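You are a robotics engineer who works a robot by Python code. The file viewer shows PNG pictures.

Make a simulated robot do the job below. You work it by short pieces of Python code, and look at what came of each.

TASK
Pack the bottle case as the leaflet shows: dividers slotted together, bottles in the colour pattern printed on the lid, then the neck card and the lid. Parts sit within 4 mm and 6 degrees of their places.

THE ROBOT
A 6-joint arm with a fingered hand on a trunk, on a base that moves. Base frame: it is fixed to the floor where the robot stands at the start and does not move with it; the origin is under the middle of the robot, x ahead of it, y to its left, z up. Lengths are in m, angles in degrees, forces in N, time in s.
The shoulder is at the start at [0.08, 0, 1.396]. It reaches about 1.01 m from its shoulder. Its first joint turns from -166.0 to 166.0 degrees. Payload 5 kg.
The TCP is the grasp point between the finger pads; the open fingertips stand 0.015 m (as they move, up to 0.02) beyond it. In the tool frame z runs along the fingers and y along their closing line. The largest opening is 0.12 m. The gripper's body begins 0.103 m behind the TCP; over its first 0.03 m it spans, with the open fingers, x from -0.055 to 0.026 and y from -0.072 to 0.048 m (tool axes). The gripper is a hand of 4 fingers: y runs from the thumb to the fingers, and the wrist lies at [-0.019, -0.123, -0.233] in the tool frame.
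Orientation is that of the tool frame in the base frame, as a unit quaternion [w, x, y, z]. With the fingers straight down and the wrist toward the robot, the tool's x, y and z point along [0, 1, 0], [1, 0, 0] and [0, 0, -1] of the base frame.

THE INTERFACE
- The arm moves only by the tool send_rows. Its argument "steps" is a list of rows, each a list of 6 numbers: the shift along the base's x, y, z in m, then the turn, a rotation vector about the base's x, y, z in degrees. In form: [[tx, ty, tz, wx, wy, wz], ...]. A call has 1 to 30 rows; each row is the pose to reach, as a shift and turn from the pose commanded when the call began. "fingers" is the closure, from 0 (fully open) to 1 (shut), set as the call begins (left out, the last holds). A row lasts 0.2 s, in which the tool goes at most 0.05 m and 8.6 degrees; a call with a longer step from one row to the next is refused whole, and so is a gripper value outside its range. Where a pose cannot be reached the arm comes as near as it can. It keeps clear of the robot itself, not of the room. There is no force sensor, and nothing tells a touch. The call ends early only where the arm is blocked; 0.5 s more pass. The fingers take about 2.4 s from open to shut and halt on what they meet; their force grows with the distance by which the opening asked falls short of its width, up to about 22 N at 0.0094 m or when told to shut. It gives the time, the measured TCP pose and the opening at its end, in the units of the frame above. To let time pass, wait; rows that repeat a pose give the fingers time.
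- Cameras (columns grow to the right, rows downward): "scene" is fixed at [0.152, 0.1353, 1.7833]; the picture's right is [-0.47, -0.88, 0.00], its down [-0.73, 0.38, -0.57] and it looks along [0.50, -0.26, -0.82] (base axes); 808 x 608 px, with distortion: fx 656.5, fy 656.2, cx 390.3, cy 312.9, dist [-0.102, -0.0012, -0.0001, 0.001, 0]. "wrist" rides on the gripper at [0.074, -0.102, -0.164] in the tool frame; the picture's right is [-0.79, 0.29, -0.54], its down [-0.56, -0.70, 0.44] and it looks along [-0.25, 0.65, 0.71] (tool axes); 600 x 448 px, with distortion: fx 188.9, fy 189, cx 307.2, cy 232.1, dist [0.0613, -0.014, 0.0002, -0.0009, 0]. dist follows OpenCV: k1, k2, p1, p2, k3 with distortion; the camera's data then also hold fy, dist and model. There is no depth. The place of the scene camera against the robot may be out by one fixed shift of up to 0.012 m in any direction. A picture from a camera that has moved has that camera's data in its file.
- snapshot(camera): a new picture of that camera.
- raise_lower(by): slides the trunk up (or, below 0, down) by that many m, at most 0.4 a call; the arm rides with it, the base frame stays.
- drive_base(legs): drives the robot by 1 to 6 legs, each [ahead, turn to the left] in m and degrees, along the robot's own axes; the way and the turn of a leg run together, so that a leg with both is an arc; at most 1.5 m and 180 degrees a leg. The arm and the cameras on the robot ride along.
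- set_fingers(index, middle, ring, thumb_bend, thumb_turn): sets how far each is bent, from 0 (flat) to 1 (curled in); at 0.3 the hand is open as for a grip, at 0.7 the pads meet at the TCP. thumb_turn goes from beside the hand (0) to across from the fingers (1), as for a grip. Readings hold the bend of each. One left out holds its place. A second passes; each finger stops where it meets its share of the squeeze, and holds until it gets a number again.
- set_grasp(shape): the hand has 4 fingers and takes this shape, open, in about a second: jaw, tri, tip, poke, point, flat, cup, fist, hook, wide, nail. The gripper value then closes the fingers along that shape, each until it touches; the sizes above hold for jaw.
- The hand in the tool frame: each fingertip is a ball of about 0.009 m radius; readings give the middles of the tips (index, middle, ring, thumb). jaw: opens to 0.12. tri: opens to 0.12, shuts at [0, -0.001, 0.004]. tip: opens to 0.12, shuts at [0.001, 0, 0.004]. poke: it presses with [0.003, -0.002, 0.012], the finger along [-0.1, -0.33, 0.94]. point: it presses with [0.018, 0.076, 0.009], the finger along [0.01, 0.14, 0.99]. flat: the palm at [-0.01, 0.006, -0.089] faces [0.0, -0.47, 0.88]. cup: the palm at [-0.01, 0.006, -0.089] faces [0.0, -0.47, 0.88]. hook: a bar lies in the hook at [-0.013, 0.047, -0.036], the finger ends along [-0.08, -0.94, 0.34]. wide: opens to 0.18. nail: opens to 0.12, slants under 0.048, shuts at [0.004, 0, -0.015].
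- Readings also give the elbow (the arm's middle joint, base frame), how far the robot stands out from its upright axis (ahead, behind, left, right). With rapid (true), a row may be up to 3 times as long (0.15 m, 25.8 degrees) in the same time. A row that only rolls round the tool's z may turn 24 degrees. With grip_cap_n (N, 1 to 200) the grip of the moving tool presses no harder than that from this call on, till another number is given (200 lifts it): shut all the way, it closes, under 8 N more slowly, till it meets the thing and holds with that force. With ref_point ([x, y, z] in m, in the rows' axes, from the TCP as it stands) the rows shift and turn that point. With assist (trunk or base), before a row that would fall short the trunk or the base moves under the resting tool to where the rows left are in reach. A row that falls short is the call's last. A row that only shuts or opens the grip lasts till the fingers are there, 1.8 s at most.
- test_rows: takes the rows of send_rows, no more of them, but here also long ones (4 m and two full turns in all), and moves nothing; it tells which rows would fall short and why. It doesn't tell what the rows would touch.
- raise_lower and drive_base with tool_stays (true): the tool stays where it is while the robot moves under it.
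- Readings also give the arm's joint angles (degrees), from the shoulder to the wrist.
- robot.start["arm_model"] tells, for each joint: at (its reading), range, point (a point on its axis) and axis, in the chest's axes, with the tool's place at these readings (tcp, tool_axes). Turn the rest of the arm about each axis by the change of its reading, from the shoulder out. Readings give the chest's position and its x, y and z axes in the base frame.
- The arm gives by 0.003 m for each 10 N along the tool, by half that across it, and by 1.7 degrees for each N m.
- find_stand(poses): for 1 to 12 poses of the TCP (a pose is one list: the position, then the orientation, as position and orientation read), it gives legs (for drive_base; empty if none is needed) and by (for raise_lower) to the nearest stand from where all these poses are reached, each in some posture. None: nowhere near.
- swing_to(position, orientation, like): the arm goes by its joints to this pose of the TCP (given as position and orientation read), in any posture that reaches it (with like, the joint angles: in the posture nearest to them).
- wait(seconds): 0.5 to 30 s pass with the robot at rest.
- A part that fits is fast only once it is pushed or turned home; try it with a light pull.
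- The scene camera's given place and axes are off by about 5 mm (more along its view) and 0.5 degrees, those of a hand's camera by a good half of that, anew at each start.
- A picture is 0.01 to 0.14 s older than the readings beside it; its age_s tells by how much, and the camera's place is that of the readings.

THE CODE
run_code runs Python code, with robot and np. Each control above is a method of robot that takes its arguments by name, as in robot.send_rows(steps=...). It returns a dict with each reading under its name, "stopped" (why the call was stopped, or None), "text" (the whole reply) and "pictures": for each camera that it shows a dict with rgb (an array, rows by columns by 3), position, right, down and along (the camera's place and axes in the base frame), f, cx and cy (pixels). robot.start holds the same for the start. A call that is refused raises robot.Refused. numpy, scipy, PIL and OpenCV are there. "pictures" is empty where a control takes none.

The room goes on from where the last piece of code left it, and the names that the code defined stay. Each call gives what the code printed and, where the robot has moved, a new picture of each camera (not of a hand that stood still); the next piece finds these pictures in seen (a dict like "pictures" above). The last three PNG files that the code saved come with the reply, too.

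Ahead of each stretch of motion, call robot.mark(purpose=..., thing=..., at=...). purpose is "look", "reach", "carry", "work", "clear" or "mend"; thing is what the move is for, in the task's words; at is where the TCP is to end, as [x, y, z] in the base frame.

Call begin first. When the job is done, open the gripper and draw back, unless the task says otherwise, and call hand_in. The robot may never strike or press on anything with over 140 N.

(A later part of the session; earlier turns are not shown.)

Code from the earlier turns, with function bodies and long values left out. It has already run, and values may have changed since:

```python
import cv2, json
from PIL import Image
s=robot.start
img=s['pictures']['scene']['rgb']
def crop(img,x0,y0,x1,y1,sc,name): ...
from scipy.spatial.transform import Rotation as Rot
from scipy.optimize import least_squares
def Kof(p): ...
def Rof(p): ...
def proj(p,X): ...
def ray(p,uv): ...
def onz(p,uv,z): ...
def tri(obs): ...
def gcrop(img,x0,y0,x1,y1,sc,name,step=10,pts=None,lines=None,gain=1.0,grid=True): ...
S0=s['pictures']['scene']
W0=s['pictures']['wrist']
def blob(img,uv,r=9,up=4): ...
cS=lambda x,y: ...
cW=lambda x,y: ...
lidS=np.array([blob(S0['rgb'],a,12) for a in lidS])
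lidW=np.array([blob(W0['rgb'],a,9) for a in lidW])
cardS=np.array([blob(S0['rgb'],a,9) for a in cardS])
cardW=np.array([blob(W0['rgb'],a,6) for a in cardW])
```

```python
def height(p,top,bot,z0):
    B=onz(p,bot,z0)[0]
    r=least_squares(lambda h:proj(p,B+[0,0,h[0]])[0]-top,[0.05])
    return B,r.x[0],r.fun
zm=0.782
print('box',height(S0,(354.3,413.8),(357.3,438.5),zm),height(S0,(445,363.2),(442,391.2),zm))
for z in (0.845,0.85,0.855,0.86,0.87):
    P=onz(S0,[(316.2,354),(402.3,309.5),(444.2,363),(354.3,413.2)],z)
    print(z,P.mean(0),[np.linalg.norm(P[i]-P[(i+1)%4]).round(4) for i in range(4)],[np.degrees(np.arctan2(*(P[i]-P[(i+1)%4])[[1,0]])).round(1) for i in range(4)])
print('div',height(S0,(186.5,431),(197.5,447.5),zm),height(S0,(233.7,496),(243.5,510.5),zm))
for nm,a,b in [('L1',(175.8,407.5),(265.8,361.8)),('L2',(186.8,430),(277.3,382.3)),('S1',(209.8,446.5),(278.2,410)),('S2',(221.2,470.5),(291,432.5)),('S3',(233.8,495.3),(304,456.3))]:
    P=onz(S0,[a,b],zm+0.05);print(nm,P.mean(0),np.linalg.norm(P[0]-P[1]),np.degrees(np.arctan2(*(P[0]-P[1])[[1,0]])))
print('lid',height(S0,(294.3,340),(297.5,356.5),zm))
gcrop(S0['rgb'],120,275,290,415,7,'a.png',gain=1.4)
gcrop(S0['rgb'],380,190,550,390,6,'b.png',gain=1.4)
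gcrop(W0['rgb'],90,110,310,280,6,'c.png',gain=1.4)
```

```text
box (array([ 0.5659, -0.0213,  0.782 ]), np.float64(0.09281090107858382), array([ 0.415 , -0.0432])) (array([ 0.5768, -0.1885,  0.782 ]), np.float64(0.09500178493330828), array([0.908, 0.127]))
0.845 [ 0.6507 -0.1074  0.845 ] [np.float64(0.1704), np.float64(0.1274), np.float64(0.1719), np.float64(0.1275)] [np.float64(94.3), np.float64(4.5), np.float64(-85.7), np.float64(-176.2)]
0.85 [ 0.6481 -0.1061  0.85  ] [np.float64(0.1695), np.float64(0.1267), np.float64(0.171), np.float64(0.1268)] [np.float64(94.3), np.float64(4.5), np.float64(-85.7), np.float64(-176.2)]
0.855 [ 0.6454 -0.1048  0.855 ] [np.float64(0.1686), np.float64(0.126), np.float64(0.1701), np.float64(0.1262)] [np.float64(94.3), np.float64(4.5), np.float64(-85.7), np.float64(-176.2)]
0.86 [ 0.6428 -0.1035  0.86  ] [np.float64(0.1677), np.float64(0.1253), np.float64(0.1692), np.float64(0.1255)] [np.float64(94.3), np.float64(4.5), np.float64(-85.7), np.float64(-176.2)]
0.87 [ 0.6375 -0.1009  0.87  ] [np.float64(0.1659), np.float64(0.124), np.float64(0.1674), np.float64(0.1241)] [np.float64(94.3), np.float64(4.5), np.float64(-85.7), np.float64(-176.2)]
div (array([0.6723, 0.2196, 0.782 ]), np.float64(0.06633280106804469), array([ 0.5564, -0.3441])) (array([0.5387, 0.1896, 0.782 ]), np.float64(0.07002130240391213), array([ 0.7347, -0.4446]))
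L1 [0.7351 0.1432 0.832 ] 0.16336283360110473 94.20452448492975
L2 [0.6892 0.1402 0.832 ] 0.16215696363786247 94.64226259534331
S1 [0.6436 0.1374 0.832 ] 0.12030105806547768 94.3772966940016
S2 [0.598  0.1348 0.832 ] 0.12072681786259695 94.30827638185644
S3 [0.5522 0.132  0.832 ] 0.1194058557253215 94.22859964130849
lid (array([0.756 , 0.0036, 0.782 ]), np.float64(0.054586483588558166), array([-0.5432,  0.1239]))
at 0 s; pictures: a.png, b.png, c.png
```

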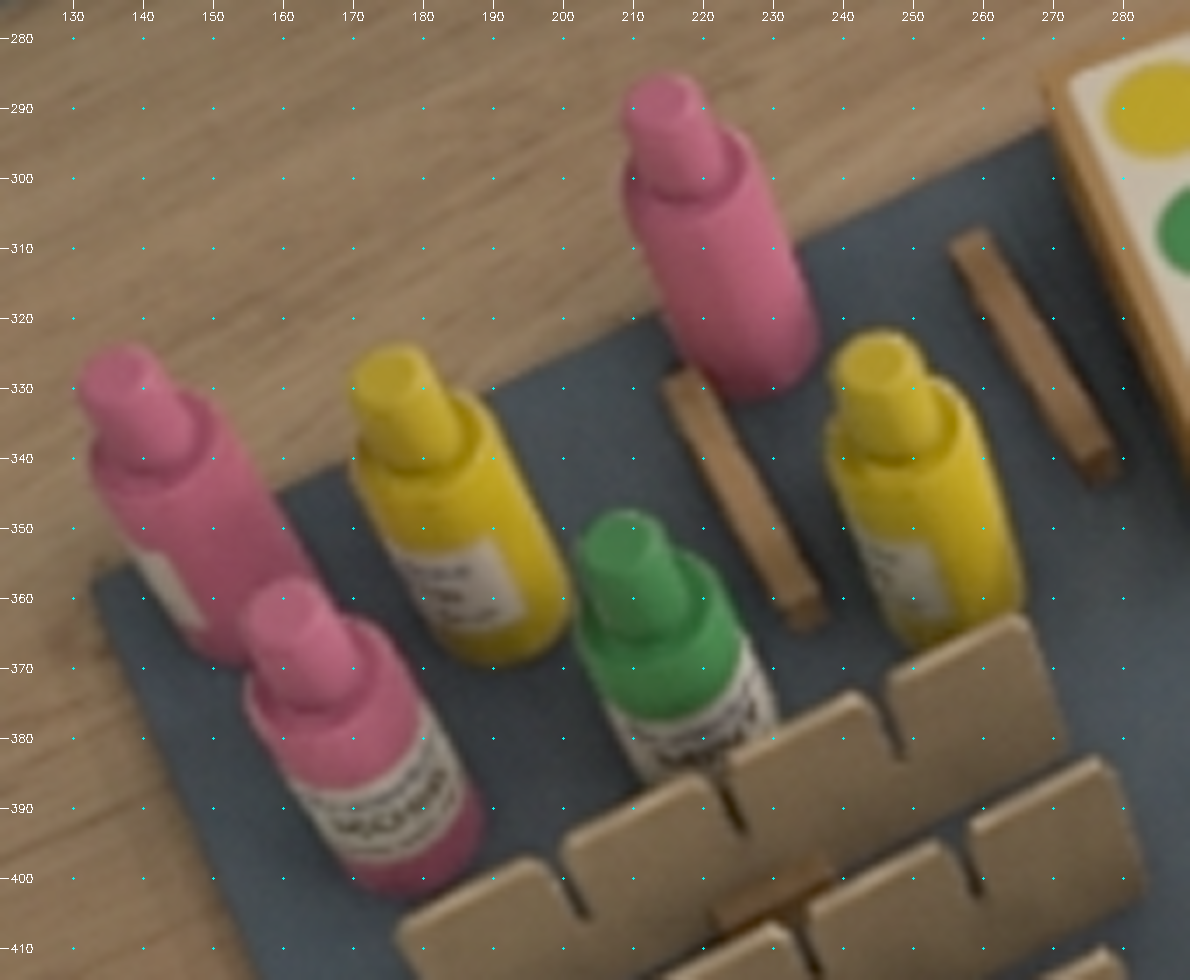

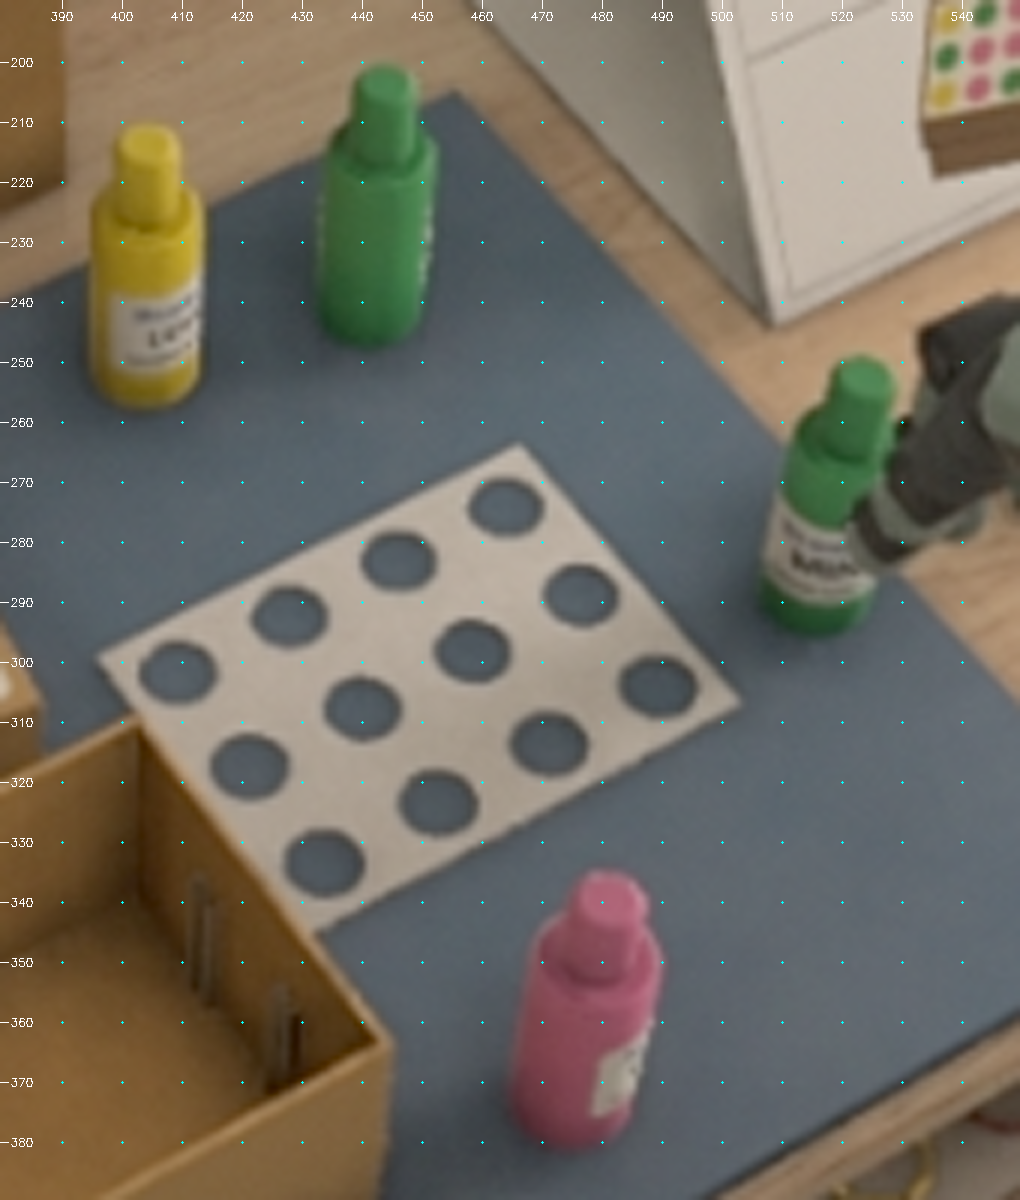

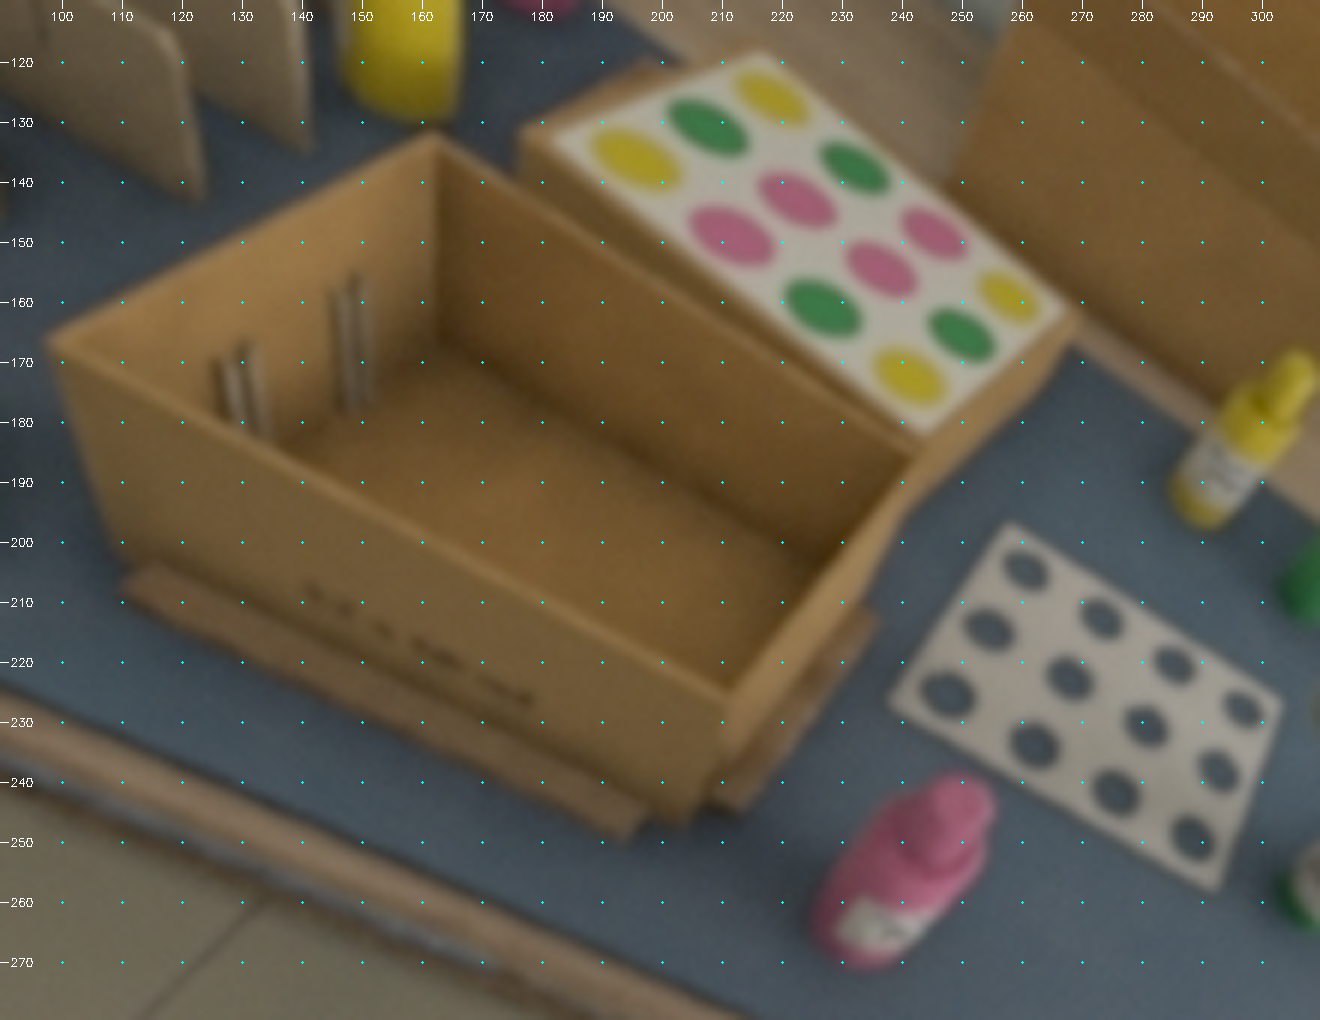

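```python
capsS={'P1':(137,329.3),'P2':(161,362.3),'P3':(214.3,290),'P4':(481.3,339.5),'Y1':(175.3,328.8),'Y2':(245,327),'Y3':(202.3,487),'Y4':(404.2,214.3),'G1':(208.5,352.7),'G2':(335.8,430.5),'G3':(443.7,204.3),'G4':(523.3,253)}
capsW={'P1':(106.5,7.5),'P2':(73,14.8),'P3':(179.5,63.5),'P4':(249.8,242.5),'Y1':(122.3,31.5),'Y2':(154,77.5),'Y4':(305.8,170.8),'G1':(107,48.5),'G2':(44,144),'G3':(325,190)}
for k in capsS:
    if k in capsW: print(k,*tri([(S0,capsS[k]),(W0,capsW[k])]),onz(S0,capsS[k],0.89))
    else: print(k,onz(S0,capsS[k],0.89))
def toolR(q): return Rot.from_quat([q[1],q[2],q[3],q[0]]).as_matrix()
R0=toolR(s['orientation']);P0=np.array(s['position'])
tips=np.array(s['fingertips'])@R0.T+P0
gcrop(S0['rgb'],500,210,700,380,6,'a.png',gain=1.6,pts=proj(S0,np.r_[tips,[P0]]))
gcrop(W0['rgb'],250,150,600,448,4,'b.png',gain=1.8,step=20,pts=proj(W0,np.r_[tips,[P0]]))
```

```text
P1 [0.8706 0.2336 0.885 ] [array([-0. , -2.1]), array([-1.8,  0.6])] [[0.8624 0.2342 0.89  ]]
P2 [0.7882 0.2161 0.8854] [array([-0.1, -1.5]), array([-1.3,  0.5])] [[0.7822 0.2163 0.89  ]]
P3 [0.8846 0.0913 0.8854] [array([ 0.1, -1.1]), array([-0.8,  0.3])] [[0.8786 0.0924 0.89  ]]
P4 [ 0.5815 -0.2557  0.8931] [array([-0.1, -0.4]), array([-0.3,  0.3])] [[ 0.5823 -0.2568  0.89  ]]
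Y1 [0.8398 0.1756 0.8858] [array([-0. , -1.8]), array([-1.5,  0.5])] [[0.8332 0.1764 0.89  ]]
Y2 [0.787  0.0712 0.8868] [array([-0. , -1.1]), array([-0.9,  0.4])] [[0.7826 0.0722 0.89  ]]
Y3 [[0.5555 0.2241 0.89  ]]
Y4 [ 0.8833 -0.278   0.8849] [array([-0.4,  0.8]), array([ 0.5, -0.1])] [[ 0.8805 -0.2772  0.89  ]]
G1 [0.7693 0.1412 0.8864] [array([-0.1, -1.7]), array([-1.5,  0.6])] [[0.7637 0.1421 0.89  ]]
G2 [0.5499 0.0177 0.8876] [array([-0.3, -0.8]), array([-1. ,  0.7])] [[0.5474 0.0181 0.89  ]]
G3 [ 0.8722 -0.3559  0.8834] [array([-0.7,  1. ]), array([ 0.8, -0. ])] [[ 0.8686 -0.3549  0.89  ]]
G4 [[ 0.7009 -0.42    0.89  ]]
at 0 s; pictures: a.png, b.png
```

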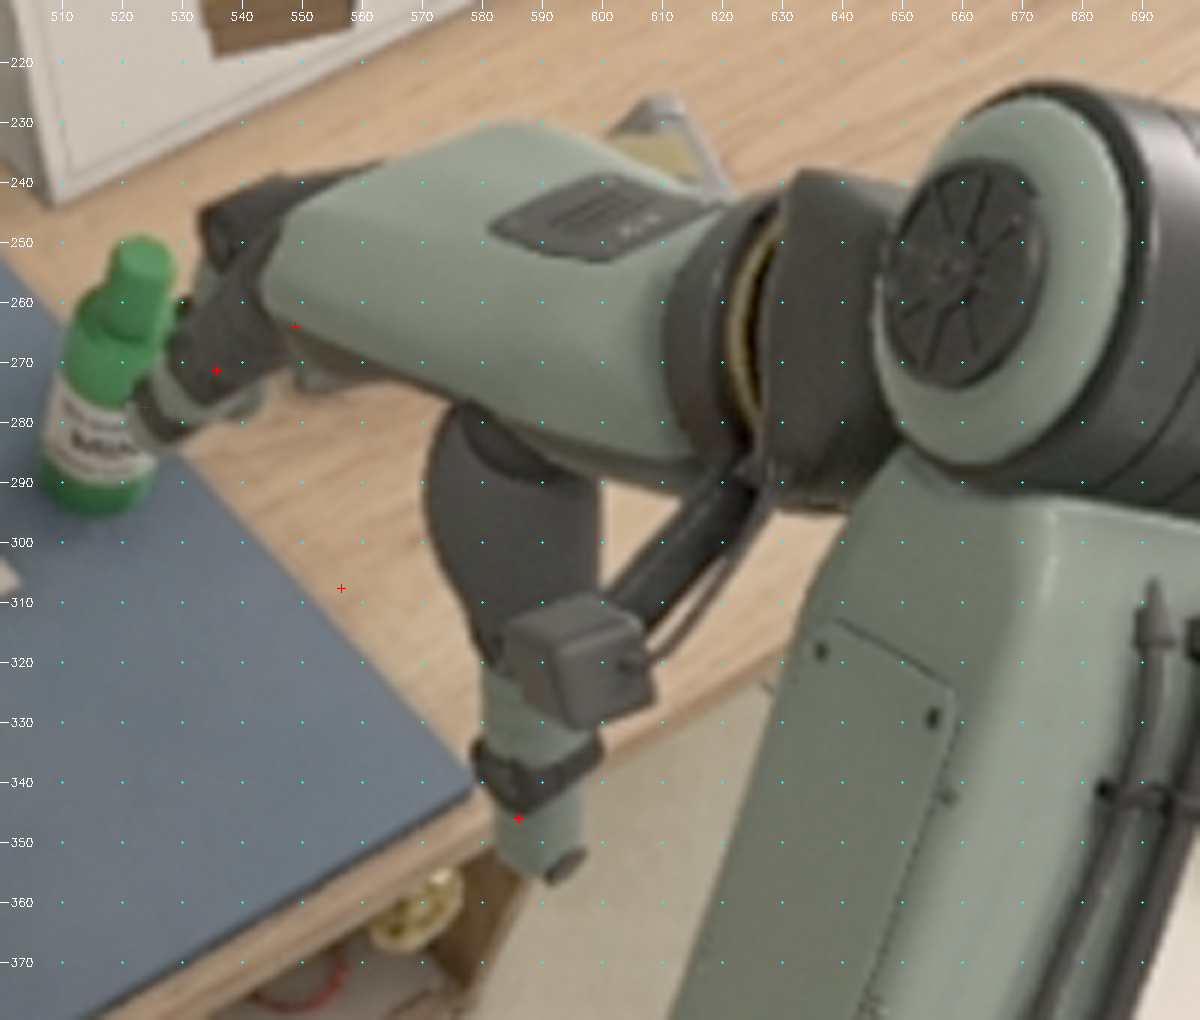

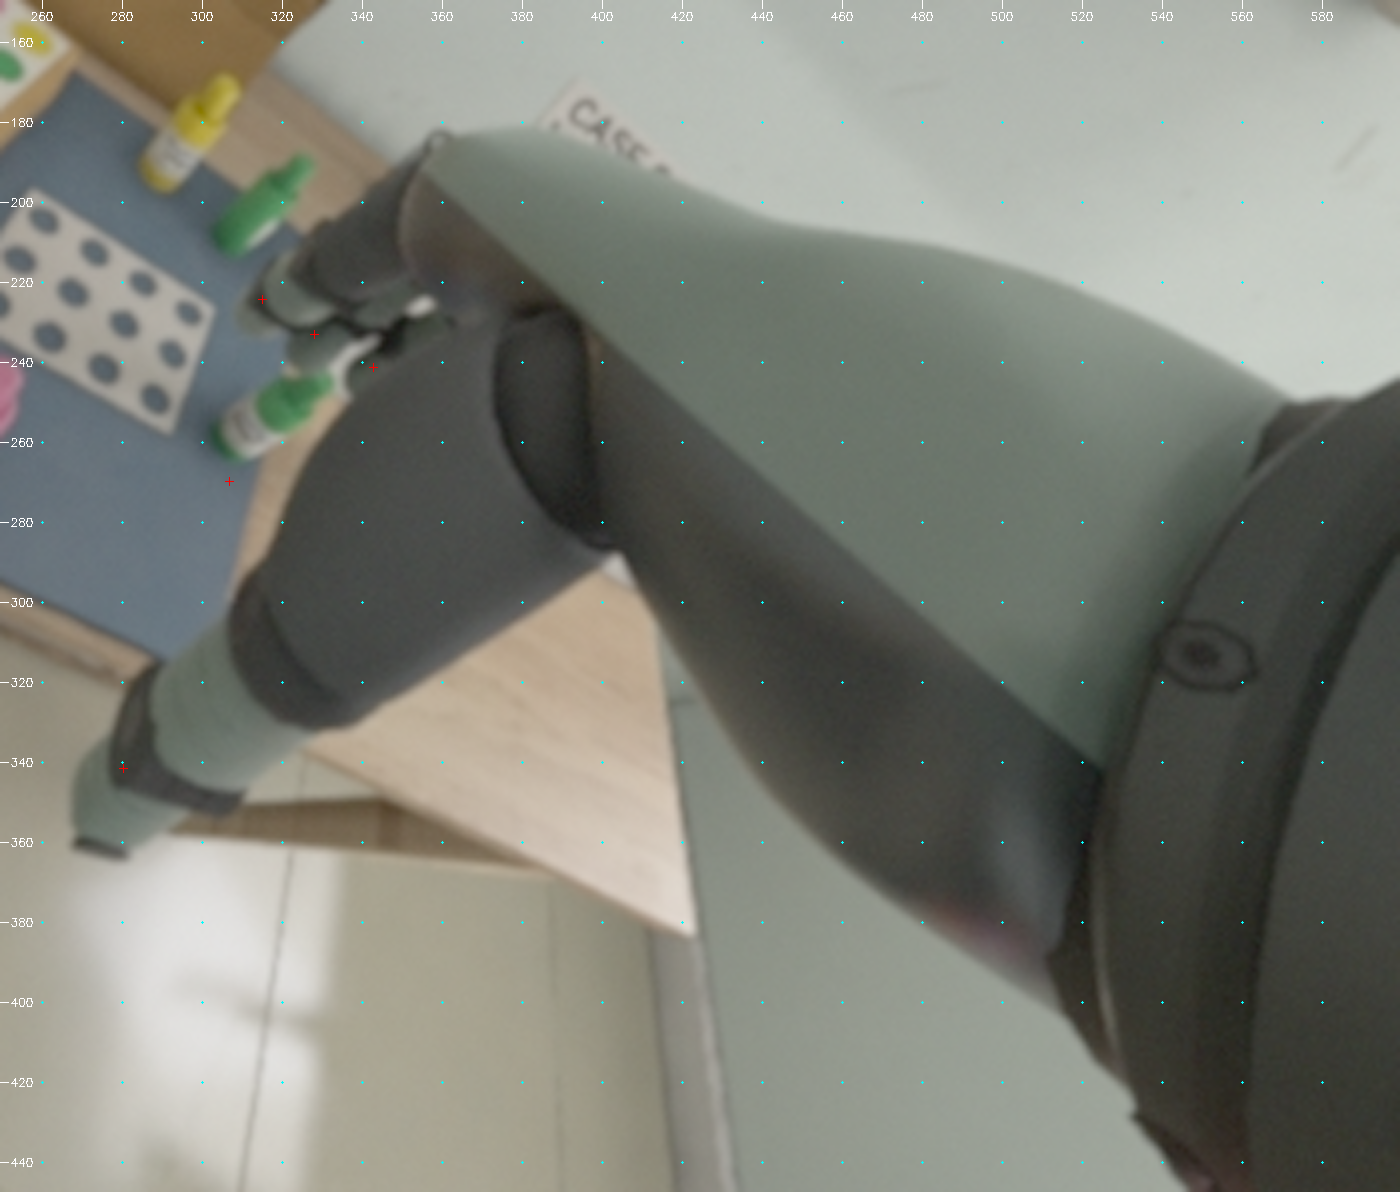

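```python
from scipy.spatial.transform import Slerp
RD=np.array([[0,1,0],[1,0,0],[0,0,-1.]])
def Rz(a): return Rot.from_euler('z',a,degrees=True).as_matrix()
def RY(a): return Rz(a)@RD
def quat(R):
    q=Rot.from_matrix(R).as_quat();return [q[3],q[0],q[1],q[2]]
class St: pass
st=St();st.p=np.array([0.507,-0.3143,1.0363]);st.R=RD.copy();st.last=s
LOG=[]
def row(p,R): return list(np.array(p)-st.p)+list(np.degrees(Rot.from_matrix(R@st.R.T).as_rotvec()))
def plan(wps,v=0.22,w=38,blend=0.03,acc=0.45,vend=None):
    # wps: list of (pos,R[,vmax of the leg]); returns poses every 0.2 s on a smooth path
    P=[st.p]+[np.array(a[0],float) for a in wps];Rs=[st.R]+[a[1] for a in wps];V=[(a[2] if len(a)>2 else v) for a in wps]
    L=[]
    for i in range(len(wps)):
        ang=np.degrees(Rot.from_matrix(Rs[i+1]@Rs[i].T).magnitude())
        L.append(max(np.linalg.norm(P[i+1]-P[i]),ang/w*v,1e-5))
    S=np.r_[0,np.cumsum(L)];n=max(int(S[-1]/0.0005),8);ss=np.linspace(0,S[-1],n+1)
    rv=[np.zeros(3)]
    PP=np.array(P);X=np.stack([np.interp(ss,S,PP[:,k]) for k in range(3)],1)
    for i in range(1,len(wps)):
        b=min(blend,0.45*L[i-1],0.45*L[i]);m=abs(ss-S[i])<b
        A=PP[i]+(PP[i-1]-PP[i])*b/L[i-1];B=PP[i]+(PP[i+1]-PP[i])*b/L[i];t=((ss[m]-S[i]+b)/(2*b))[:,None]
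        X[m]=(1-t)**2*A+2*t*(1-t)*PP[i]+t**2*B
    sl=Slerp(S,Rot.from_matrix(np.array(Rs)))
    vm=np.array([V[min(np.searchsorted(S,x,'right')-1,len(V)-1)] for x in ss],float);ds=ss[1]
    vm[0]=0.01;vm[-1]=0.01
    for i in range(1,n+1): vm[i]=min(vm[i],np.sqrt(vm[i-1]**2+2*acc*ds))
    for i in range(n-1,-1,-1): vm[i]=min(vm[i],np.sqrt(vm[i+1]**2+2*acc*ds))
    T=np.r_[0,np.cumsum(ds/(0.5*(vm[1:]+vm[:-1])))];N=max(int(np.ceil(T[-1]/0.2)),1)
    sq=np.clip(np.interp(np.linspace(0,T[-1],N+1)[1:],T,ss),0,S[-1])
    return [(np.array([np.interp(x,ss,X[:,k]) for k in range(3)]),sl(x).as_matrix()) for x in sq]
def report(r):
    st.last=r
    p=np.array(r['position']);R=toolR(r['orientation'])
    print('t',r['t'],'stop',r['stopped'],'pos',p,'err mm',((p-st.p)*1e3).round(1),'rot err',np.degrees(Rot.from_matrix(R@st.R.T).as_rotvec()).round(2),'open',r['opening'],'chest',r['chest position'])
def send(poses,**kw):
    while poses:
        ch=poses[:30];poses=poses[30:]
        r=robot.send_rows(steps=[row(*a) for a in ch],**kw);kw.pop('fingers',None)
        if r['stopped']:
            print(r['text']);st.p=np.array(r['position']);st.R=toolR(r['orientation']);report(r);raise RuntimeError('stopped')
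        st.p,st.R=ch[-1][0].copy(),ch[-1][1].copy()
    report(r);return r
def go(wps,v=0.22,w=38,blend=0.03,hold=0,**kw):
    ps=plan(wps,v,w,blend);ps+= [ps[-1]]*hold
    return send(ps,**kw)
def test(poses):
    r=robot.test_rows(steps=[row(*a) for a in poses]);print(r['text'])
def snap(name):
    r1=robot.snapshot(camera='scene');r2=robot.snapshot(camera='wrist')
    d=dict(name=name,S=r1['pictures']['scene'],W=r2['pictures']['wrist'],p=st.p.copy(),R=st.R.copy(),rd=st.last)
    LOG.append(d);return d
LOG.append(dict(name='start',S=S0,W=W0,p=st.p.copy(),R=st.R.copy(),rd=s))
for nm,p,a in [('L2',(0.68,0.145,0.84),4),('S3',(0.545,0.135,0.84),4),('case',(0.637,-0.1,0.84),4),('case90',(0.637,-0.1,0.84),94),('case-90',(0.637,-0.1,0.84),-86),('P1',(0.87,0.234,0.875),15),('G3',(0.872,-0.356,0.875),-20),('P3',(0.885,0.09,0.875),45),('hi',(0.872,-0.356,1.02),0)]:
    print(nm,end=': ');test([((p[0],p[1],1.0),RY(a)),(p,RY(a))])
```

```text
L2: every row is in reach
fingertips at the last pose, as now bent (base frame): [[0.746, 0.158, 0.835], [0.749, 0.136, 0.834], [0.751, 0.114, 0.84], [0.61, 0.141, 0.838]]
S3: every row is in reach
fingertips at the last pose, as now bent (base frame): [[0.611, 0.148, 0.835], [0.614, 0.126, 0.834], [0.616, 0.104, 0.84], [0.475, 0.131, 0.838]]
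case: every row is in reach
fingertips at the last pose, as now bent (base frame): [[0.703, -0.087, 0.835], [0.706, -0.109, 0.834], [0.708, -0.131, 0.84], [0.567, -0.104, 0.838]]
case90: would fall short: row 1, 2 (row 1: joint 5 at its end (1 is at the shoulder); short by 0.144 m and 54.0 degrees; another posture of the arm reaches the last pose; with assist the robot looks for a place from which the rows are in reach)
fingertips at the last pose, as now bent (base frame): [[0.623, -0.032, 0.835], [0.645, -0.03, 0.834], [0.667, -0.028, 0.84], [0.641, -0.168, 0.838]]
case-90: would fall short: row 1 (row 1: joint 5 at its end (1 is at the shoulder); short by 0.015 m and 5.0 degrees; another posture of the arm reaches the last pose; with assist the robot looks for a place from which the rows are in reach)
fingertips at the last pose, as now bent (base frame): [[0.649, -0.167, 0.835], [0.627, -0.169, 0.834], [0.605, -0.171, 0.84], [0.631, -0.031, 0.838]]
P1: would fall short: row 2 (row 2: the arm is stretched; short by 0.008 m and 0.0 degrees; the last pose is in reach with the trunk moved by -0.05 m; with assist the robot looks for a place from which the rows are in reach)
fingertips at the last pose, as now bent (base frame): [[0.933, 0.26, 0.87], [0.939, 0.239, 0.869], [0.945, 0.217, 0.875], [0.803, 0.216, 0.873]]
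G3: would fall short: row 1, 2 (row 1: the arm is stretched; short by 0.015 m and 1.0 degrees; the last pose is in reach with the trunk moved by -0.2 m; with assist the robot looks for a place from which the rows are in reach)
fingertips at the last pose, as now bent (base frame): [[0.938, -0.371, 0.87], [0.931, -0.392, 0.869], [0.924, -0.413, 0.875], [0.806, -0.332, 0.873]]
P3: would fall short: row 2 (row 2: the arm is stretched; short by 0.113 m and 0.0 degrees; the last pose is in reach with the trunk moved by -0.15 m; with assist the robot looks for a place from which the rows are in reach)
fingertips at the last pose, as now bent (base frame): [[0.927, 0.144, 0.87], [0.943, 0.129, 0.869], [0.958, 0.114, 0.875], [0.835, 0.042, 0.873]]
hi: would fall short: row 1, 2 (row 1: the arm is stretched; short by 0.037 m and 0.0 degrees; no clear posture reaches the last pose from here; it does with the base 0.1 m ahead and 0.0 to the left; it does with the tool turned by [-21.0, -21.0, 0.0] degrees about the base axes; with assist the robot looks for a place from which the rows are in reach)
fingertips at the last pose, as now bent (base frame): [[0.939, -0.348, 1.015], [0.94, -0.37, 1.014], [0.94, -0.392, 1.02], [0.802, -0.356, 1.018]]
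at 0 s; pictures: scene, wrist
```

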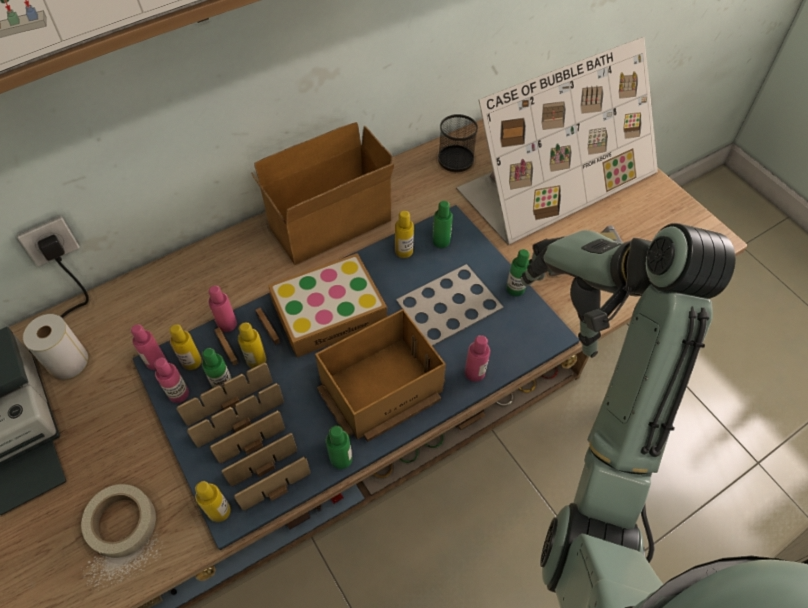

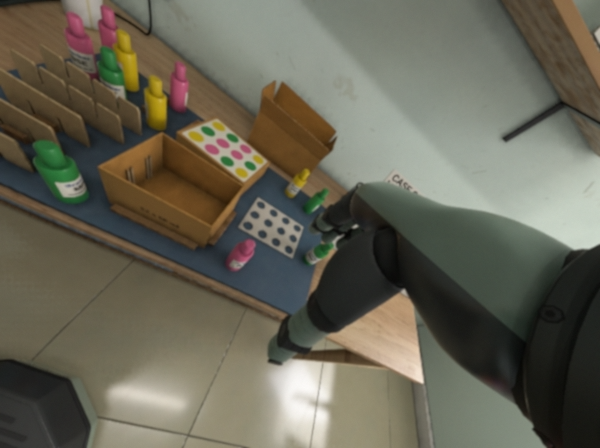

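```python
AM=s['arm_model'];q0=np.array(AM['at']);AX=np.array(AM['axis']);PT=np.array(AM['point']);RG=np.array(AM['range'])
JI=[0,1,3,4,5,6]
def fk(q,allp=False):
    R=np.eye(3);t=np.zeros(3);pts=[];axs=[]
    for k,i in enumerate(JI):
        a=AX[i]/np.linalg.norm(AX[i]);pts.append(R@PT[i]+t);axs.append(R@a)
        Ri=Rot.from_rotvec(a*np.radians(q[k]-q0[i])).as_matrix()
        t=t+R@(PT[i]-Ri@PT[i]);R=R@Ri
    p=R@np.array(AM['tcp'])+t;Rt=R@np.array(AM['tool_axes']).T
    return (p,Rt,np.array(pts),np.array(axs)) if allp else (p,Rt)
def ik(p,R,q,chest):
    q=np.array(q,float);p=np.array(p)-chest
    for it in range(60):
        pp,RR,pts,axs=fk(q,True)
        e=np.r_[p-pp,0.3*Rot.from_matrix(R@RR.T).as_rotvec()]
        if np.linalg.norm(e)<1e-4: break
        J=np.r_[np.cross(axs,pp-pts).T,0.3*axs.T]
        dq=np.degrees(J.T@np.linalg.solve(J@J.T+1e-4*np.eye(6),e));dq*=min(1,15/np.abs(dq).max())
        q=np.clip(q+dq,RG[JI,0],RG[JI,1])
    return q,np.linalg.norm(e)
qs=q0[JI]
def chk(dx,dz,targets,verbose=True):
    ch=np.array([0.0009+dx,-0.0009,1.3958+dz]);bad=[]
    for nm,p,a in targets:
        q=qs.copy();p0=np.array([0.507+dx,-0.314,1.036+dz])
        for t in np.linspace(0.25,1,4):
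            q,e=ik(p0+(np.array(p)-p0)*t,RY(a*t),q,ch)
        if verbose: print(nm,p,a,q.round(0),round(e,3))
        if e>1e-3: bad.append((nm,p[2],a))
    return bad
T=[]
for nm,xy,angs,zs in [('L2',(0.68,0.145),[4],(0.84,0.96)),('S3',(0.545,0.135),[4],(0.84,0.96)),('case',(0.637,-0.06),[4,-86,94],(0.84,1.0)),('case',(0.637,-0.145),[-86,94],(0.84,1.0)),('P1',(0.87,0.234),[4,-41],(0.875,1.0)),('G3',(0.872,-0.356),[4,-41],(0.875,1.0)),('P3',(0.885,0.09),[4,-41],(0.875,1.0)),('G2',(0.55,0.018),[4,-41],(0.875,1.0))]:
    for a in angs:
        for z in zs: T.append((nm,xy+(z,),a))
for dx in (0,0.08):
  for dz in (0,-0.1,-0.2,-0.3):
    print(dx,dz,chk(dx,dz,T,False))
```

```text
0 0 [('case', 1.0, -86), ('case', 1.0, 94), ('case', 1.0, 94), ('P1', 0.875, 4), ('P1', 0.875, -41), ('P1', 1.0, -41), ('G3', 0.875, 4), ('G3', 1.0, 4), ('G3', 0.875, -41), ('G3', 1.0, -41), ('P3', 0.875, -41)]
0 -0.1 [('case', 1.0, -86), ('case', 0.84, 94), ('case', 1.0, 94), ('case', 1.0, -86), ('case', 0.84, 94), ('case', 1.0, 94), ('P1', 0.875, -41), ('G3', 0.875, 4), ('G3', 1.0, 4), ('G3', 0.875, -41), ('G2', 1.0, 4), ('G2', 1.0, -41)]
0 -0.2 [('S3', 0.96, 4), ('case', 1.0, 4), ('case', 0.84, -86), ('case', 1.0, -86), ('case', 0.84, 94), ('case', 1.0, 94), ('case', 0.84, -86), ('case', 1.0, -86), ('case', 0.84, 94), ('case', 1.0, 94), ('G3', 0.875, 4), ('G3', 1.0, 4), ('G2', 0.875, 4), ('G2', 1.0, 4), ('G2', 0.875, -41), ('G2', 1.0, -41)]
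0 -0.3 [('L2', 0.96, 4), ('S3', 0.84, 4), ('S3', 0.96, 4), ('case', 0.84, 4), ('case', 1.0, 4), ('case', 0.84, -86), ('case', 1.0, -86), ('case', 0.84, 94), ('case', 1.0, 94), ('case', 0.84, -86), ('case', 1.0, -86), ('case', 0.84, 94), ('case', 1.0, 94), ('P1', 1.0, -41), ('G3', 0.875, 4), ('G3', 1.0, 4), ('G3', 1.0, -41), ('G2', 0.875, 4), ('G2', 1.0, 4), ('G2', 0.875, -41), ('G2', 1.0, -41)]
0.08 0 [('case', 1.0, -86), ('case', 1.0, 94), ('case', 1.0, -86), ('case', 0.84, 94), ('case', 1.0, 94), ('G3', 0.875, 4), ('G2', 1.0, -41)]
0.08 -0.1 [('S3', 0.96, 4), ('case', 1.0, 4), ('case', 0.84, -86), ('case', 1.0, -86), ('case', 0.84, 94), ('case', 1.0, 94), ('case', 1.0, -86), ('case', 0.84, 94), ('case', 1.0, 94), ('G2', 1.0, 4), ('G2', 1.0, -41)]
0.08 -0.2 [('L2', 0.96, 4), ('S3', 0.96, 4), ('case', 1.0, 4), ('case', 0.84, -86), ('case', 1.0, -86), ('case', 0.84, 94), ('case', 1.0, 94), ('case', 0.84, -86), ('case', 1.0, -86), ('case', 0.84, 94), ('case', 1.0, 94), ('G2', 0.875, 4), ('G2', 1.0, 4), ('G2', 0.875, -41), ('G2', 1.0, -41)]
0.08 -0.3 [('L2', 0.84, 4), ('L2', 0.96, 4), ('S3', 0.84, 4), ('S3', 0.96, 4), ('case', 0.84, 4), ('case', 1.0, 4), ('case', 0.84, -86), ('case', 1.0, -86), ('case', 0.84, 94), ('case', 1.0, 94), ('case', 0.84, -86), ('case', 1.0, -86), ('case', 0.84, 94), ('case', 1.0, 94), ('G2', 0.875, 4), ('G2', 1.0, 4), ('G2', 0.875, -41), ('G2', 1.0, -41)]
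at 0 s; pictures: none, as the robot has not moved
```

```python
for dx,dz in [(0,0),(0,0.06),(0.08,0.06),(0.1,0.1)]:
    print('---',dx,dz)
    TT=[('S1',(0.635,0.14,0.84),4),('S3',(0.545,0.135,0.84),4),('S3',(0.545,0.135,0.94),4)]
    for a in (4,-86,94):
        for y in (-0.06,-0.145):
            for z in (0.84,0.95): TT.append(('case',(0.637,y,z),a))
    chk(dx,dz,TT)
```

```text
--- 0 0
S1 (0.635, 0.14, 0.84) 4 [-15.  11.  98.  -7. -72.  11.] 0.0
S3 (0.545, 0.135, 0.84) 4 [-17.  -1. 112.  -8. -75.  13.] 0.0
S3 (0.545, 0.135, 0.94) 4 [-17.   4. 124.  -8. -92.  11.] 0.0
case (0.637, -0.06, 0.84) 4 [ 11.  10.  98.  10. -73. -15.] 0.0
case (0.637, -0.06, 0.95) 4 [ 11.  16. 111.   9. -90. -12.] 0.0
case (0.637, -0.145, 0.84) 4 [ 22.  13.  94.  16. -74. -25.] 0.0
case (0.637, -0.145, 0.95) 4 [ 22.  18. 106.  15. -90. -21.] 0.0
case (0.637, -0.06, 0.84) -86 [  -7.   23.   80.  -38. -102.   84.] 0.0
case (0.637, -0.06, 0.95) -86 [  -7.   27.   93.  -41. -115.   73.] 0.0
case (0.637, -0.145, 0.84) -86 [  2.  22.  81. -37. -97.  77.] 0.0
case (0.637, -0.145, 0.95) -86 [   2.   26.   94.  -39. -110.   66.] 0.0
case (0.637, -0.06, 0.84) 94 [  17.   36.   58.   36. -106. -105.] 0.0
case (0.637, -0.06, 0.95) 94 [  17.   38.   73.   40. -115.  -94.] 0.03
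case (0.637, -0.145, 0.84) 94 [  24.   42.   46.   33. -105. -114.] 0.0
case (0.637, -0.145, 0.95) 94 [  24.   43.   64.   38. -115. -103.] 0.036
--- 0 0.06
S1 (0.635, 0.14, 0.84) 4 [-15.  10.  89.  -7. -62.  12.] 0.0
S3 (0.545, 0.135, 0.84) 4 [-17.  -3. 104.  -9. -65.  15.] 0.0
S3 (0.545, 0.135, 0.94) 4 [-17.   0. 117.  -8. -82.  12.] 0.0
case (0.637, -0.06, 0.84) 4 [ 11.   9.  90.  10. -63. -17.] 0.0
case (0.637, -0.06, 0.95) 4 [ 11.  12. 105.   9. -81. -14.] 0.0
case (0.637, -0.145, 0.84) 4 [ 22.  12.  85.  17. -64. -28.] 0.0
case (0.637, -0.145, 0.95) 4 [ 22.  15. 100.  15. -81. -23.] 0.0
case (0.637, -0.06, 0.84) -86 [ -7.  22.  71. -37. -94.  90.] 0.0
case (0.637, -0.06, 0.95) -86 [  -7.   24.   87.  -39. -108.   79.] 0.0
case (0.637, -0.145, 0.84) -86 [  2.  22.  71. -37. -89.  83.] 0.0
case (0.637, -0.145, 0.95) -86 [   2.   23.   88.  -38. -103.   72.] 0.0
case (0.637, -0.06, 0.84) 94 [  17.   38.   44.   34.  -96. -112.] 0.0
case (0.637, -0.06, 0.95) 94 [  17.   36.   66.   37. -112. -100.] 0.0
case (0.637, -0.145, 0.84) 94 [  24.   48.   24.   32.  -92. -123.] 0.0
case (0.637, -0.145, 0.95) 94 [  24.   42.   56.   35. -113. -109.] 0.0
--- 0.08 0.06
S1 (0.635, 0.14, 0.84) 4 [-18.  -1. 102.  -9. -65.  15.] 0.0
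S3 (0.545, 0.135, 0.84) 4 [-22. -13. 114. -12. -65.  20.] 0.0
S3 (0.545, 0.135, 0.94) 4 [-22. -10. 128. -11. -82.  16.] 0.0
case (0.637, -0.06, 0.84) 4 [ 14.  -2. 103.  12. -66. -19.] 0.0
case (0.637, -0.06, 0.95) 4 [ 14.   2. 118.  11. -84. -16.] 0.0
case (0.637, -0.145, 0.84) 4 [ 26.   2.  98.  19. -68. -32.] 0.0
case (0.637, -0.145, 0.95) 4 [ 26.   5. 113.  18. -86. -26.] 0.0
case (0.637, -0.06, 0.84) -86 [ -8.  10.  88. -37. -99.  88.] 0.0
case (0.637, -0.06, 0.95) -86 [  -8.   13.  103.  -41. -113.   76.] 0.0
case (0.637, -0.145, 0.84) -86 [  3.  10.  89. -37. -93.  79.] 0.0
case (0.637, -0.145, 0.95) -86 [   3.   13.  104.  -39. -107.   68.] 0.0
case (0.637, -0.06, 0.84) 94 [  20.   23.   70.   35. -106. -108.] 0.0
case (0.637, -0.06, 0.95) 94 [  20.   24.   86.   40. -115.  -96.] 0.038
case (0.637, -0.145, 0.84) 94 [  28.   29.   60.   32. -108. -117.] 0.0
case (0.637, -0.145, 0.95) 94 [  28.   30.   78.   37. -115. -105.] 0.054
--- 0.1 0.1
S1 (0.635, 0.14, 0.84) 4 [-19.  -4.  98. -10. -58.  17.] 0.0
S3 (0.545, 0.135, 0.84) 4 [-24. -16. 109. -14. -58.  24.] 0.0
S3 (0.545, 0.135, 0.94) 4 [-24. -15. 125. -12. -75.  19.] 0.0
case (0.637, -0.06, 0.84) 4 [ 15.  -5.  99.  13. -59. -22.] 0.0
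case (0.637, -0.06, 0.95) 4 [ 15.  -3. 116.  11. -77. -18.] 0.0
case (0.637, -0.145, 0.84) 4 [ 27.  -1.  94.  21. -63. -36.] 0.0
case (0.637, -0.145, 0.95) 4 [ 27.   1. 111.  18. -80. -29.] 0.0
case (0.637, -0.06, 0.84) -86 [ -8.   7.  85. -37. -94.  92.] 0.0
case (0.637, -0.06, 0.95) -86 [  -8.    9.  102.  -39. -109.   80.] 0.0
case (0.637, -0.145, 0.84) -86 [  3.   7.  86. -37. -88.  83.] 0.0
case (0.637, -0.145, 0.95) -86 [   3.    8.  102.  -38. -102.   72.] 0.0
case (0.637, -0.06, 0.84) 94 [  20.   21.   67.   34. -102. -112.] 0.0
case (0.637, -0.06, 0.95) 94 [  20.   21.   85.   38. -115. -100.] 0.015
case (0.637, -0.145, 0.84) 94 [  29.   27.   56.   31. -103. -121.] 0.0
case (0.637, -0.145, 0.95) 94 [  29.   26.   77.   36. -115. -109.] 0.032
at 0 s; pictures: none, as the robot has not moved
```

```python
BP={'P1':(0.868,0.234),'P2':(0.786,0.216),'P3':(0.883,0.092),'P4':(0.583,-0.257),'Y1':(0.838,0.176),'Y2':(0.786,0.072),'Y3':(0.557,0.224),'Y4':(0.883,-0.278),'G1':(0.768,0.141),'G2':(0.55,0.018),'G3':(0.872,-0.356),'G4':(0.703,-0.421)}
T=[('S3',(0.545,0.135,0.84),4),('S3',(0.545,0.135,0.93),4),('L1',(0.727,0.147,0.84),4)]
for y in (-0.06,-0.145): T+=[('sd',(0.637,y,0.84),-86),('sd',(0.637,y,0.945),-86)]
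for x in (0.595,0.68):
    for y in (-0.04,-0.165): T+=[('cell',(x,y,0.875),-41),('cell',(x,y,0.995),-41)]
T+=[('lid',(0.82,-0.086,0.81),-3),('lid',(0.637,-0.1,0.93),4),('card',(0.73,-0.29,0.79),4)]
for k,xy in BP.items():
    a=-41 if xy[0]<0.8 else (-25 if xy[1]<0 else 0)
    if k in('G2','Y3'): a=-10
    T+=[(k,xy+(0.875,),a),(k,xy+(0.99,),a)]
for dx in (0.06,0.08,0.1,0.12):
  for dz in (0,0.03,0.06):
    print(dx,dz,chk(dx,dz,T,False))
```

```text
0.06 0 [('sd', 0.945, -86)]
0.06 0.03 [('G3', 0.875, -25)]
0.06 0.06 [('Y4', 0.875, -25), ('G3', 0.875, -25)]
0.08 0 [('sd', 0.945, -86)]
0.08 0.03 [('sd', 0.945, -86)]
0.08 0.06 [('G3', 0.875, -25)]
0.1 0 [('sd', 0.945, -86)]
0.1 0.03 [('sd', 0.945, -86)]
0.1 0.06 []
0.12 0 [('sd', 0.945, -86), ('G2', 0.99, -10)]
0.12 0.03 [('sd', 0.945, -86)]
0.12 0.06 []
at 0 s; pictures: none, as the robot has not moved
```

```python
for nm,p,a in T:
    pp=np.array(p)-[0.1,0,0.06]
    r=robot.test_rows(steps=[row((pp[0],pp[1],0.88),RY(a)),row(pp,RY(a))])
    t=r['text'].split('\n')[0]
    if not t.startswith('every'): print(nm,p,a,t)
print(onz(S0,[(300,517),(580,347),(150,592)],0.778))
print(tri([(S0,(578,341)),(W0,(296,316))]))
print(onz(W0,[(95,428),(80,380),(60,365)],0.25),onz(W0,[(95,428),(80,380)],0.05))
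```

```text
G2 (0.55, 0.018, 0.875) -10 would fall short: row 2 (row 2: the arm would meet the robot's body; short by 0.048 m and 0.0 degrees; the last pose is in reach with the trunk moved by -0.05 m; with assist the robot looks for a place from which the rows are in reach)
[[ 0.4905  0.1151  0.778 ]
 [ 0.5386 -0.4561  0.778 ]
 [ 0.4868  0.361   0.778 ]]
(array([ 0.4994, -0.3781,  0.9156]), [array([-1.7, -1.3]), array([-0.1,  2.4])])
[[ 0.2207 -0.2226  0.25  ]
 [ 0.2964 -0.111   0.25  ]
 [ 0.3116 -0.0448  0.25  ]] [[ 0.1822 -0.2188  0.05  ]
 [ 0.2738 -0.0837  0.05  ]]
at 0 s; pictures: scene, wrist
```

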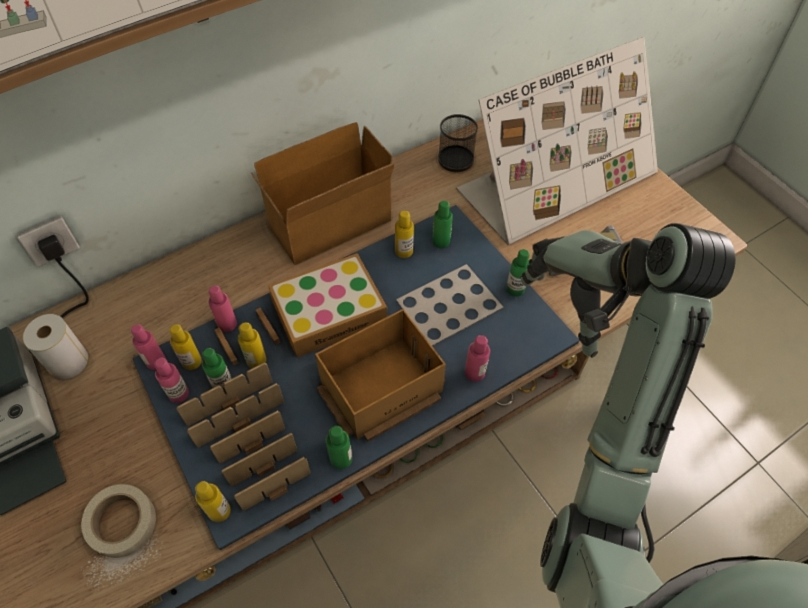

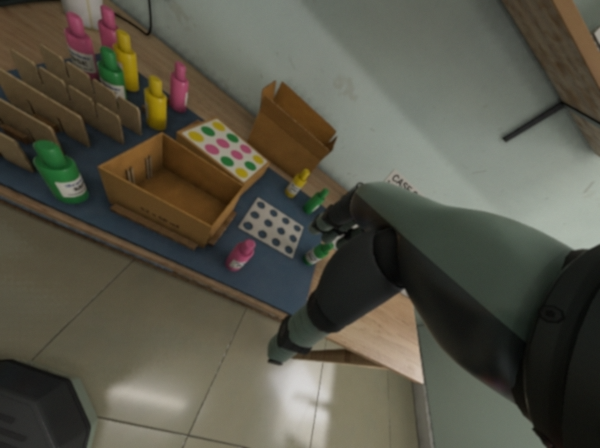

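```python
T2=[t for t in T if t[0] not in('G2','G3','sd')]
for y in (-0.06,-0.145): T2+=[('sd',(0.637,y,0.84),-86),('sd',(0.637,y,0.94),-86)]
T2+=[('G2',BP['G2']+(0.875,),-41),('G2',BP['G2']+(0.99,),-41),('G2',BP['G2']+(0.875,),-25),('G2',BP['G2']+(0.99,),-25),('G3',BP['G3']+(0.875,),-35),('G3',BP['G3']+(0.99,),-35)]
for dx,dz in [(0.08,0.04),(0.09,0.05)]:
  print(dx,dz)
  for nm,p,a in T2:
    pp=np.array(p)-[dx,0,dz]
    r=robot.test_rows(steps=[row((pp[0],pp[1],0.85),RY(a)),row(pp,RY(a))])
    t=r['text'].split('\n')[0]
    if not t.startswith('every'): print(nm,p,a,t[:150])
```

```text
0.08 0.04
0.09 0.05
at 0 s; pictures: scene, wrist
```

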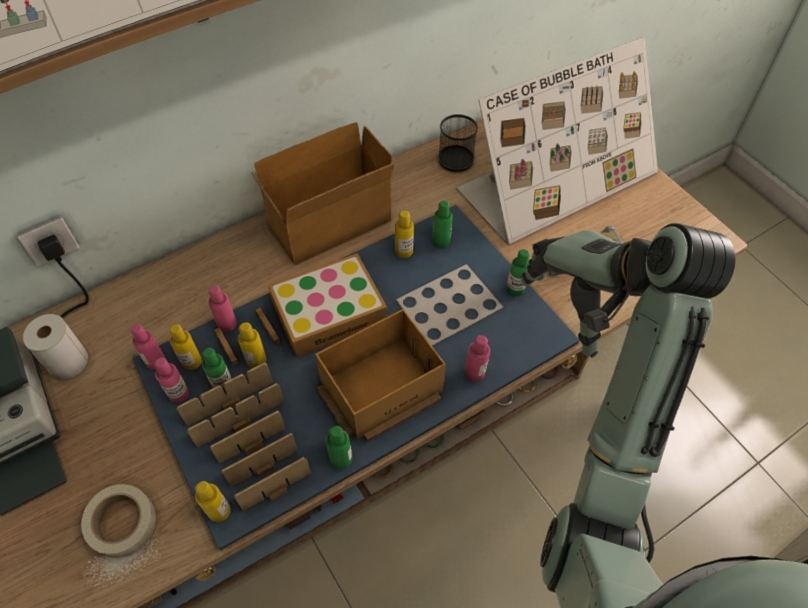

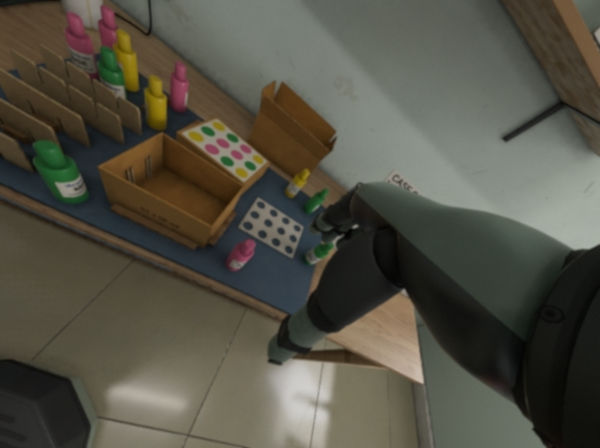

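```python
robot.mark(purpose="reach",thing="long divider",at=[0.68,0.145,0.84])
r=robot.raise_lower(by=0.05);print(r['text'])
r=robot.drive_base(legs=[[0.085,0]]);print(r['text'])
r=robot.set_grasp(shape='tri');print(r['text'])
st.p=np.array(r['position']);st.R=toolR(r['orientation']);st.last=r
d=snap('stand')
print({k:v for k,v in d['S'].items() if k!='rgb'})
```

```text
t: 1.2
position: [0.5068, -0.3141, 1.0854]
orientation: [-0.001, 0.707, 0.707, 0.001]
opening: 0.1194
shape: jaw
bend: [0.3, 0.3, 0.3, 0.3, 0.97]
fingertips: [[0.0082, 0.0679, 0.0042], [-0.0139, 0.0694, 0.0045], [-0.0367, 0.0694, 0.0002], [0.0004, -0.0695, 0.0021]]
joint angles: [47.7, 23.5, 0.0, 115.4, 28.2, -109.6, -31.1]
elbow: [0.2129, -0.1434, 1.0862]
trunk travel left (down, up): [-0.725, 0.115]
robot x, y, heading: [-0.0007, -0.0011, 0.2]
stands out: [0.598, 0.296, 0.338, 0.387]
chest position: [0.0008, 0.0003, 1.4447]
chest axes: [[1.0, 0.0, -0.0001], [0.0, 1.0, 0.0001], [0.0001, -0.0001, 1.0]]
t: 2.4
position: [0.5872, -0.3131, 1.086]
orientation: [0.0, 0.707, 0.707, 0.001]
opening: 0.1197
shape: jaw
bend: [0.3, 0.3, 0.3, 0.3, 0.97]
fingertips: [[0.0082, 0.0679, 0.0042], [-0.0139, 0.0694, 0.0045], [-0.0367, 0.0694, 0.0002], [0.0004, -0.0695, 0.0021]]
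joint angles: [47.7, 23.6, 0.0, 115.4, 28.2, -109.7, -31.1]
elbow: [0.2956, -0.1473, 1.0891]
trunk travel left (down, up): [-0.725, 0.115]
robot x, y, heading: [0.0844, -0.0003, 0.1]
stands out: [0.595, 0.296, 0.338, 0.387]
chest position: [0.0791, 0.0003, 1.4461]
chest axes: [[1.0, -0.0001, 0.0027], [0.0001, 1.0, 0.0001], [-0.0027, -0.0001, 1.0]]
t: 3.3
position: [0.5892, -0.3136, 1.0866]
orientation: [-0.001, 0.707, 0.707, 0.001]
opening: 0.1184
shape: tri
bend: [0.31, 0.3, 0.94, 0.3, 0.97]
fingertips: [[0.0111, 0.0683, 0.0041], [-0.0114, 0.0685, 0.0051], [-0.0333, -0.0082, -0.0633], [0.0003, -0.0703, 0.0017]]
joint angles: [47.7, 23.6, 0.0, 115.4, 28.2, -109.7, -31.0]
elbow: [0.2956, -0.1473, 1.0891]
trunk travel left (down, up): [-0.725, 0.115]
robot x, y, heading: [0.0845, -0.0003, 0.1]
stands out: [0.598, 0.296, 0.338, 0.387]
chest position: [0.0828, -0.0012, 1.4463]
chest axes: [[1.0, 0.0, -0.0001], [0.0, 1.0, 0.0002], [0.0001, -0.0002, 1.0]]
{'position': array([0.152 , 0.1353, 1.7833]), 'right': array([-0.4658, -0.8849,  0.    ]), 'down': array([-0.7287,  0.3836, -0.5674]), 'along': array([ 0.502 , -0.2643, -0.8235]), 'f': 656.5, 'cx': 390.3, 'cy': 312.9, 'fy': 656.2, 'dist': array([-0.102 , -0.0012, -0.0001,  0.001 ,  0.    ]), 'model': 'radial', 'age_s': 0.082}
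at 3 s; pictures: scene, wrist
```

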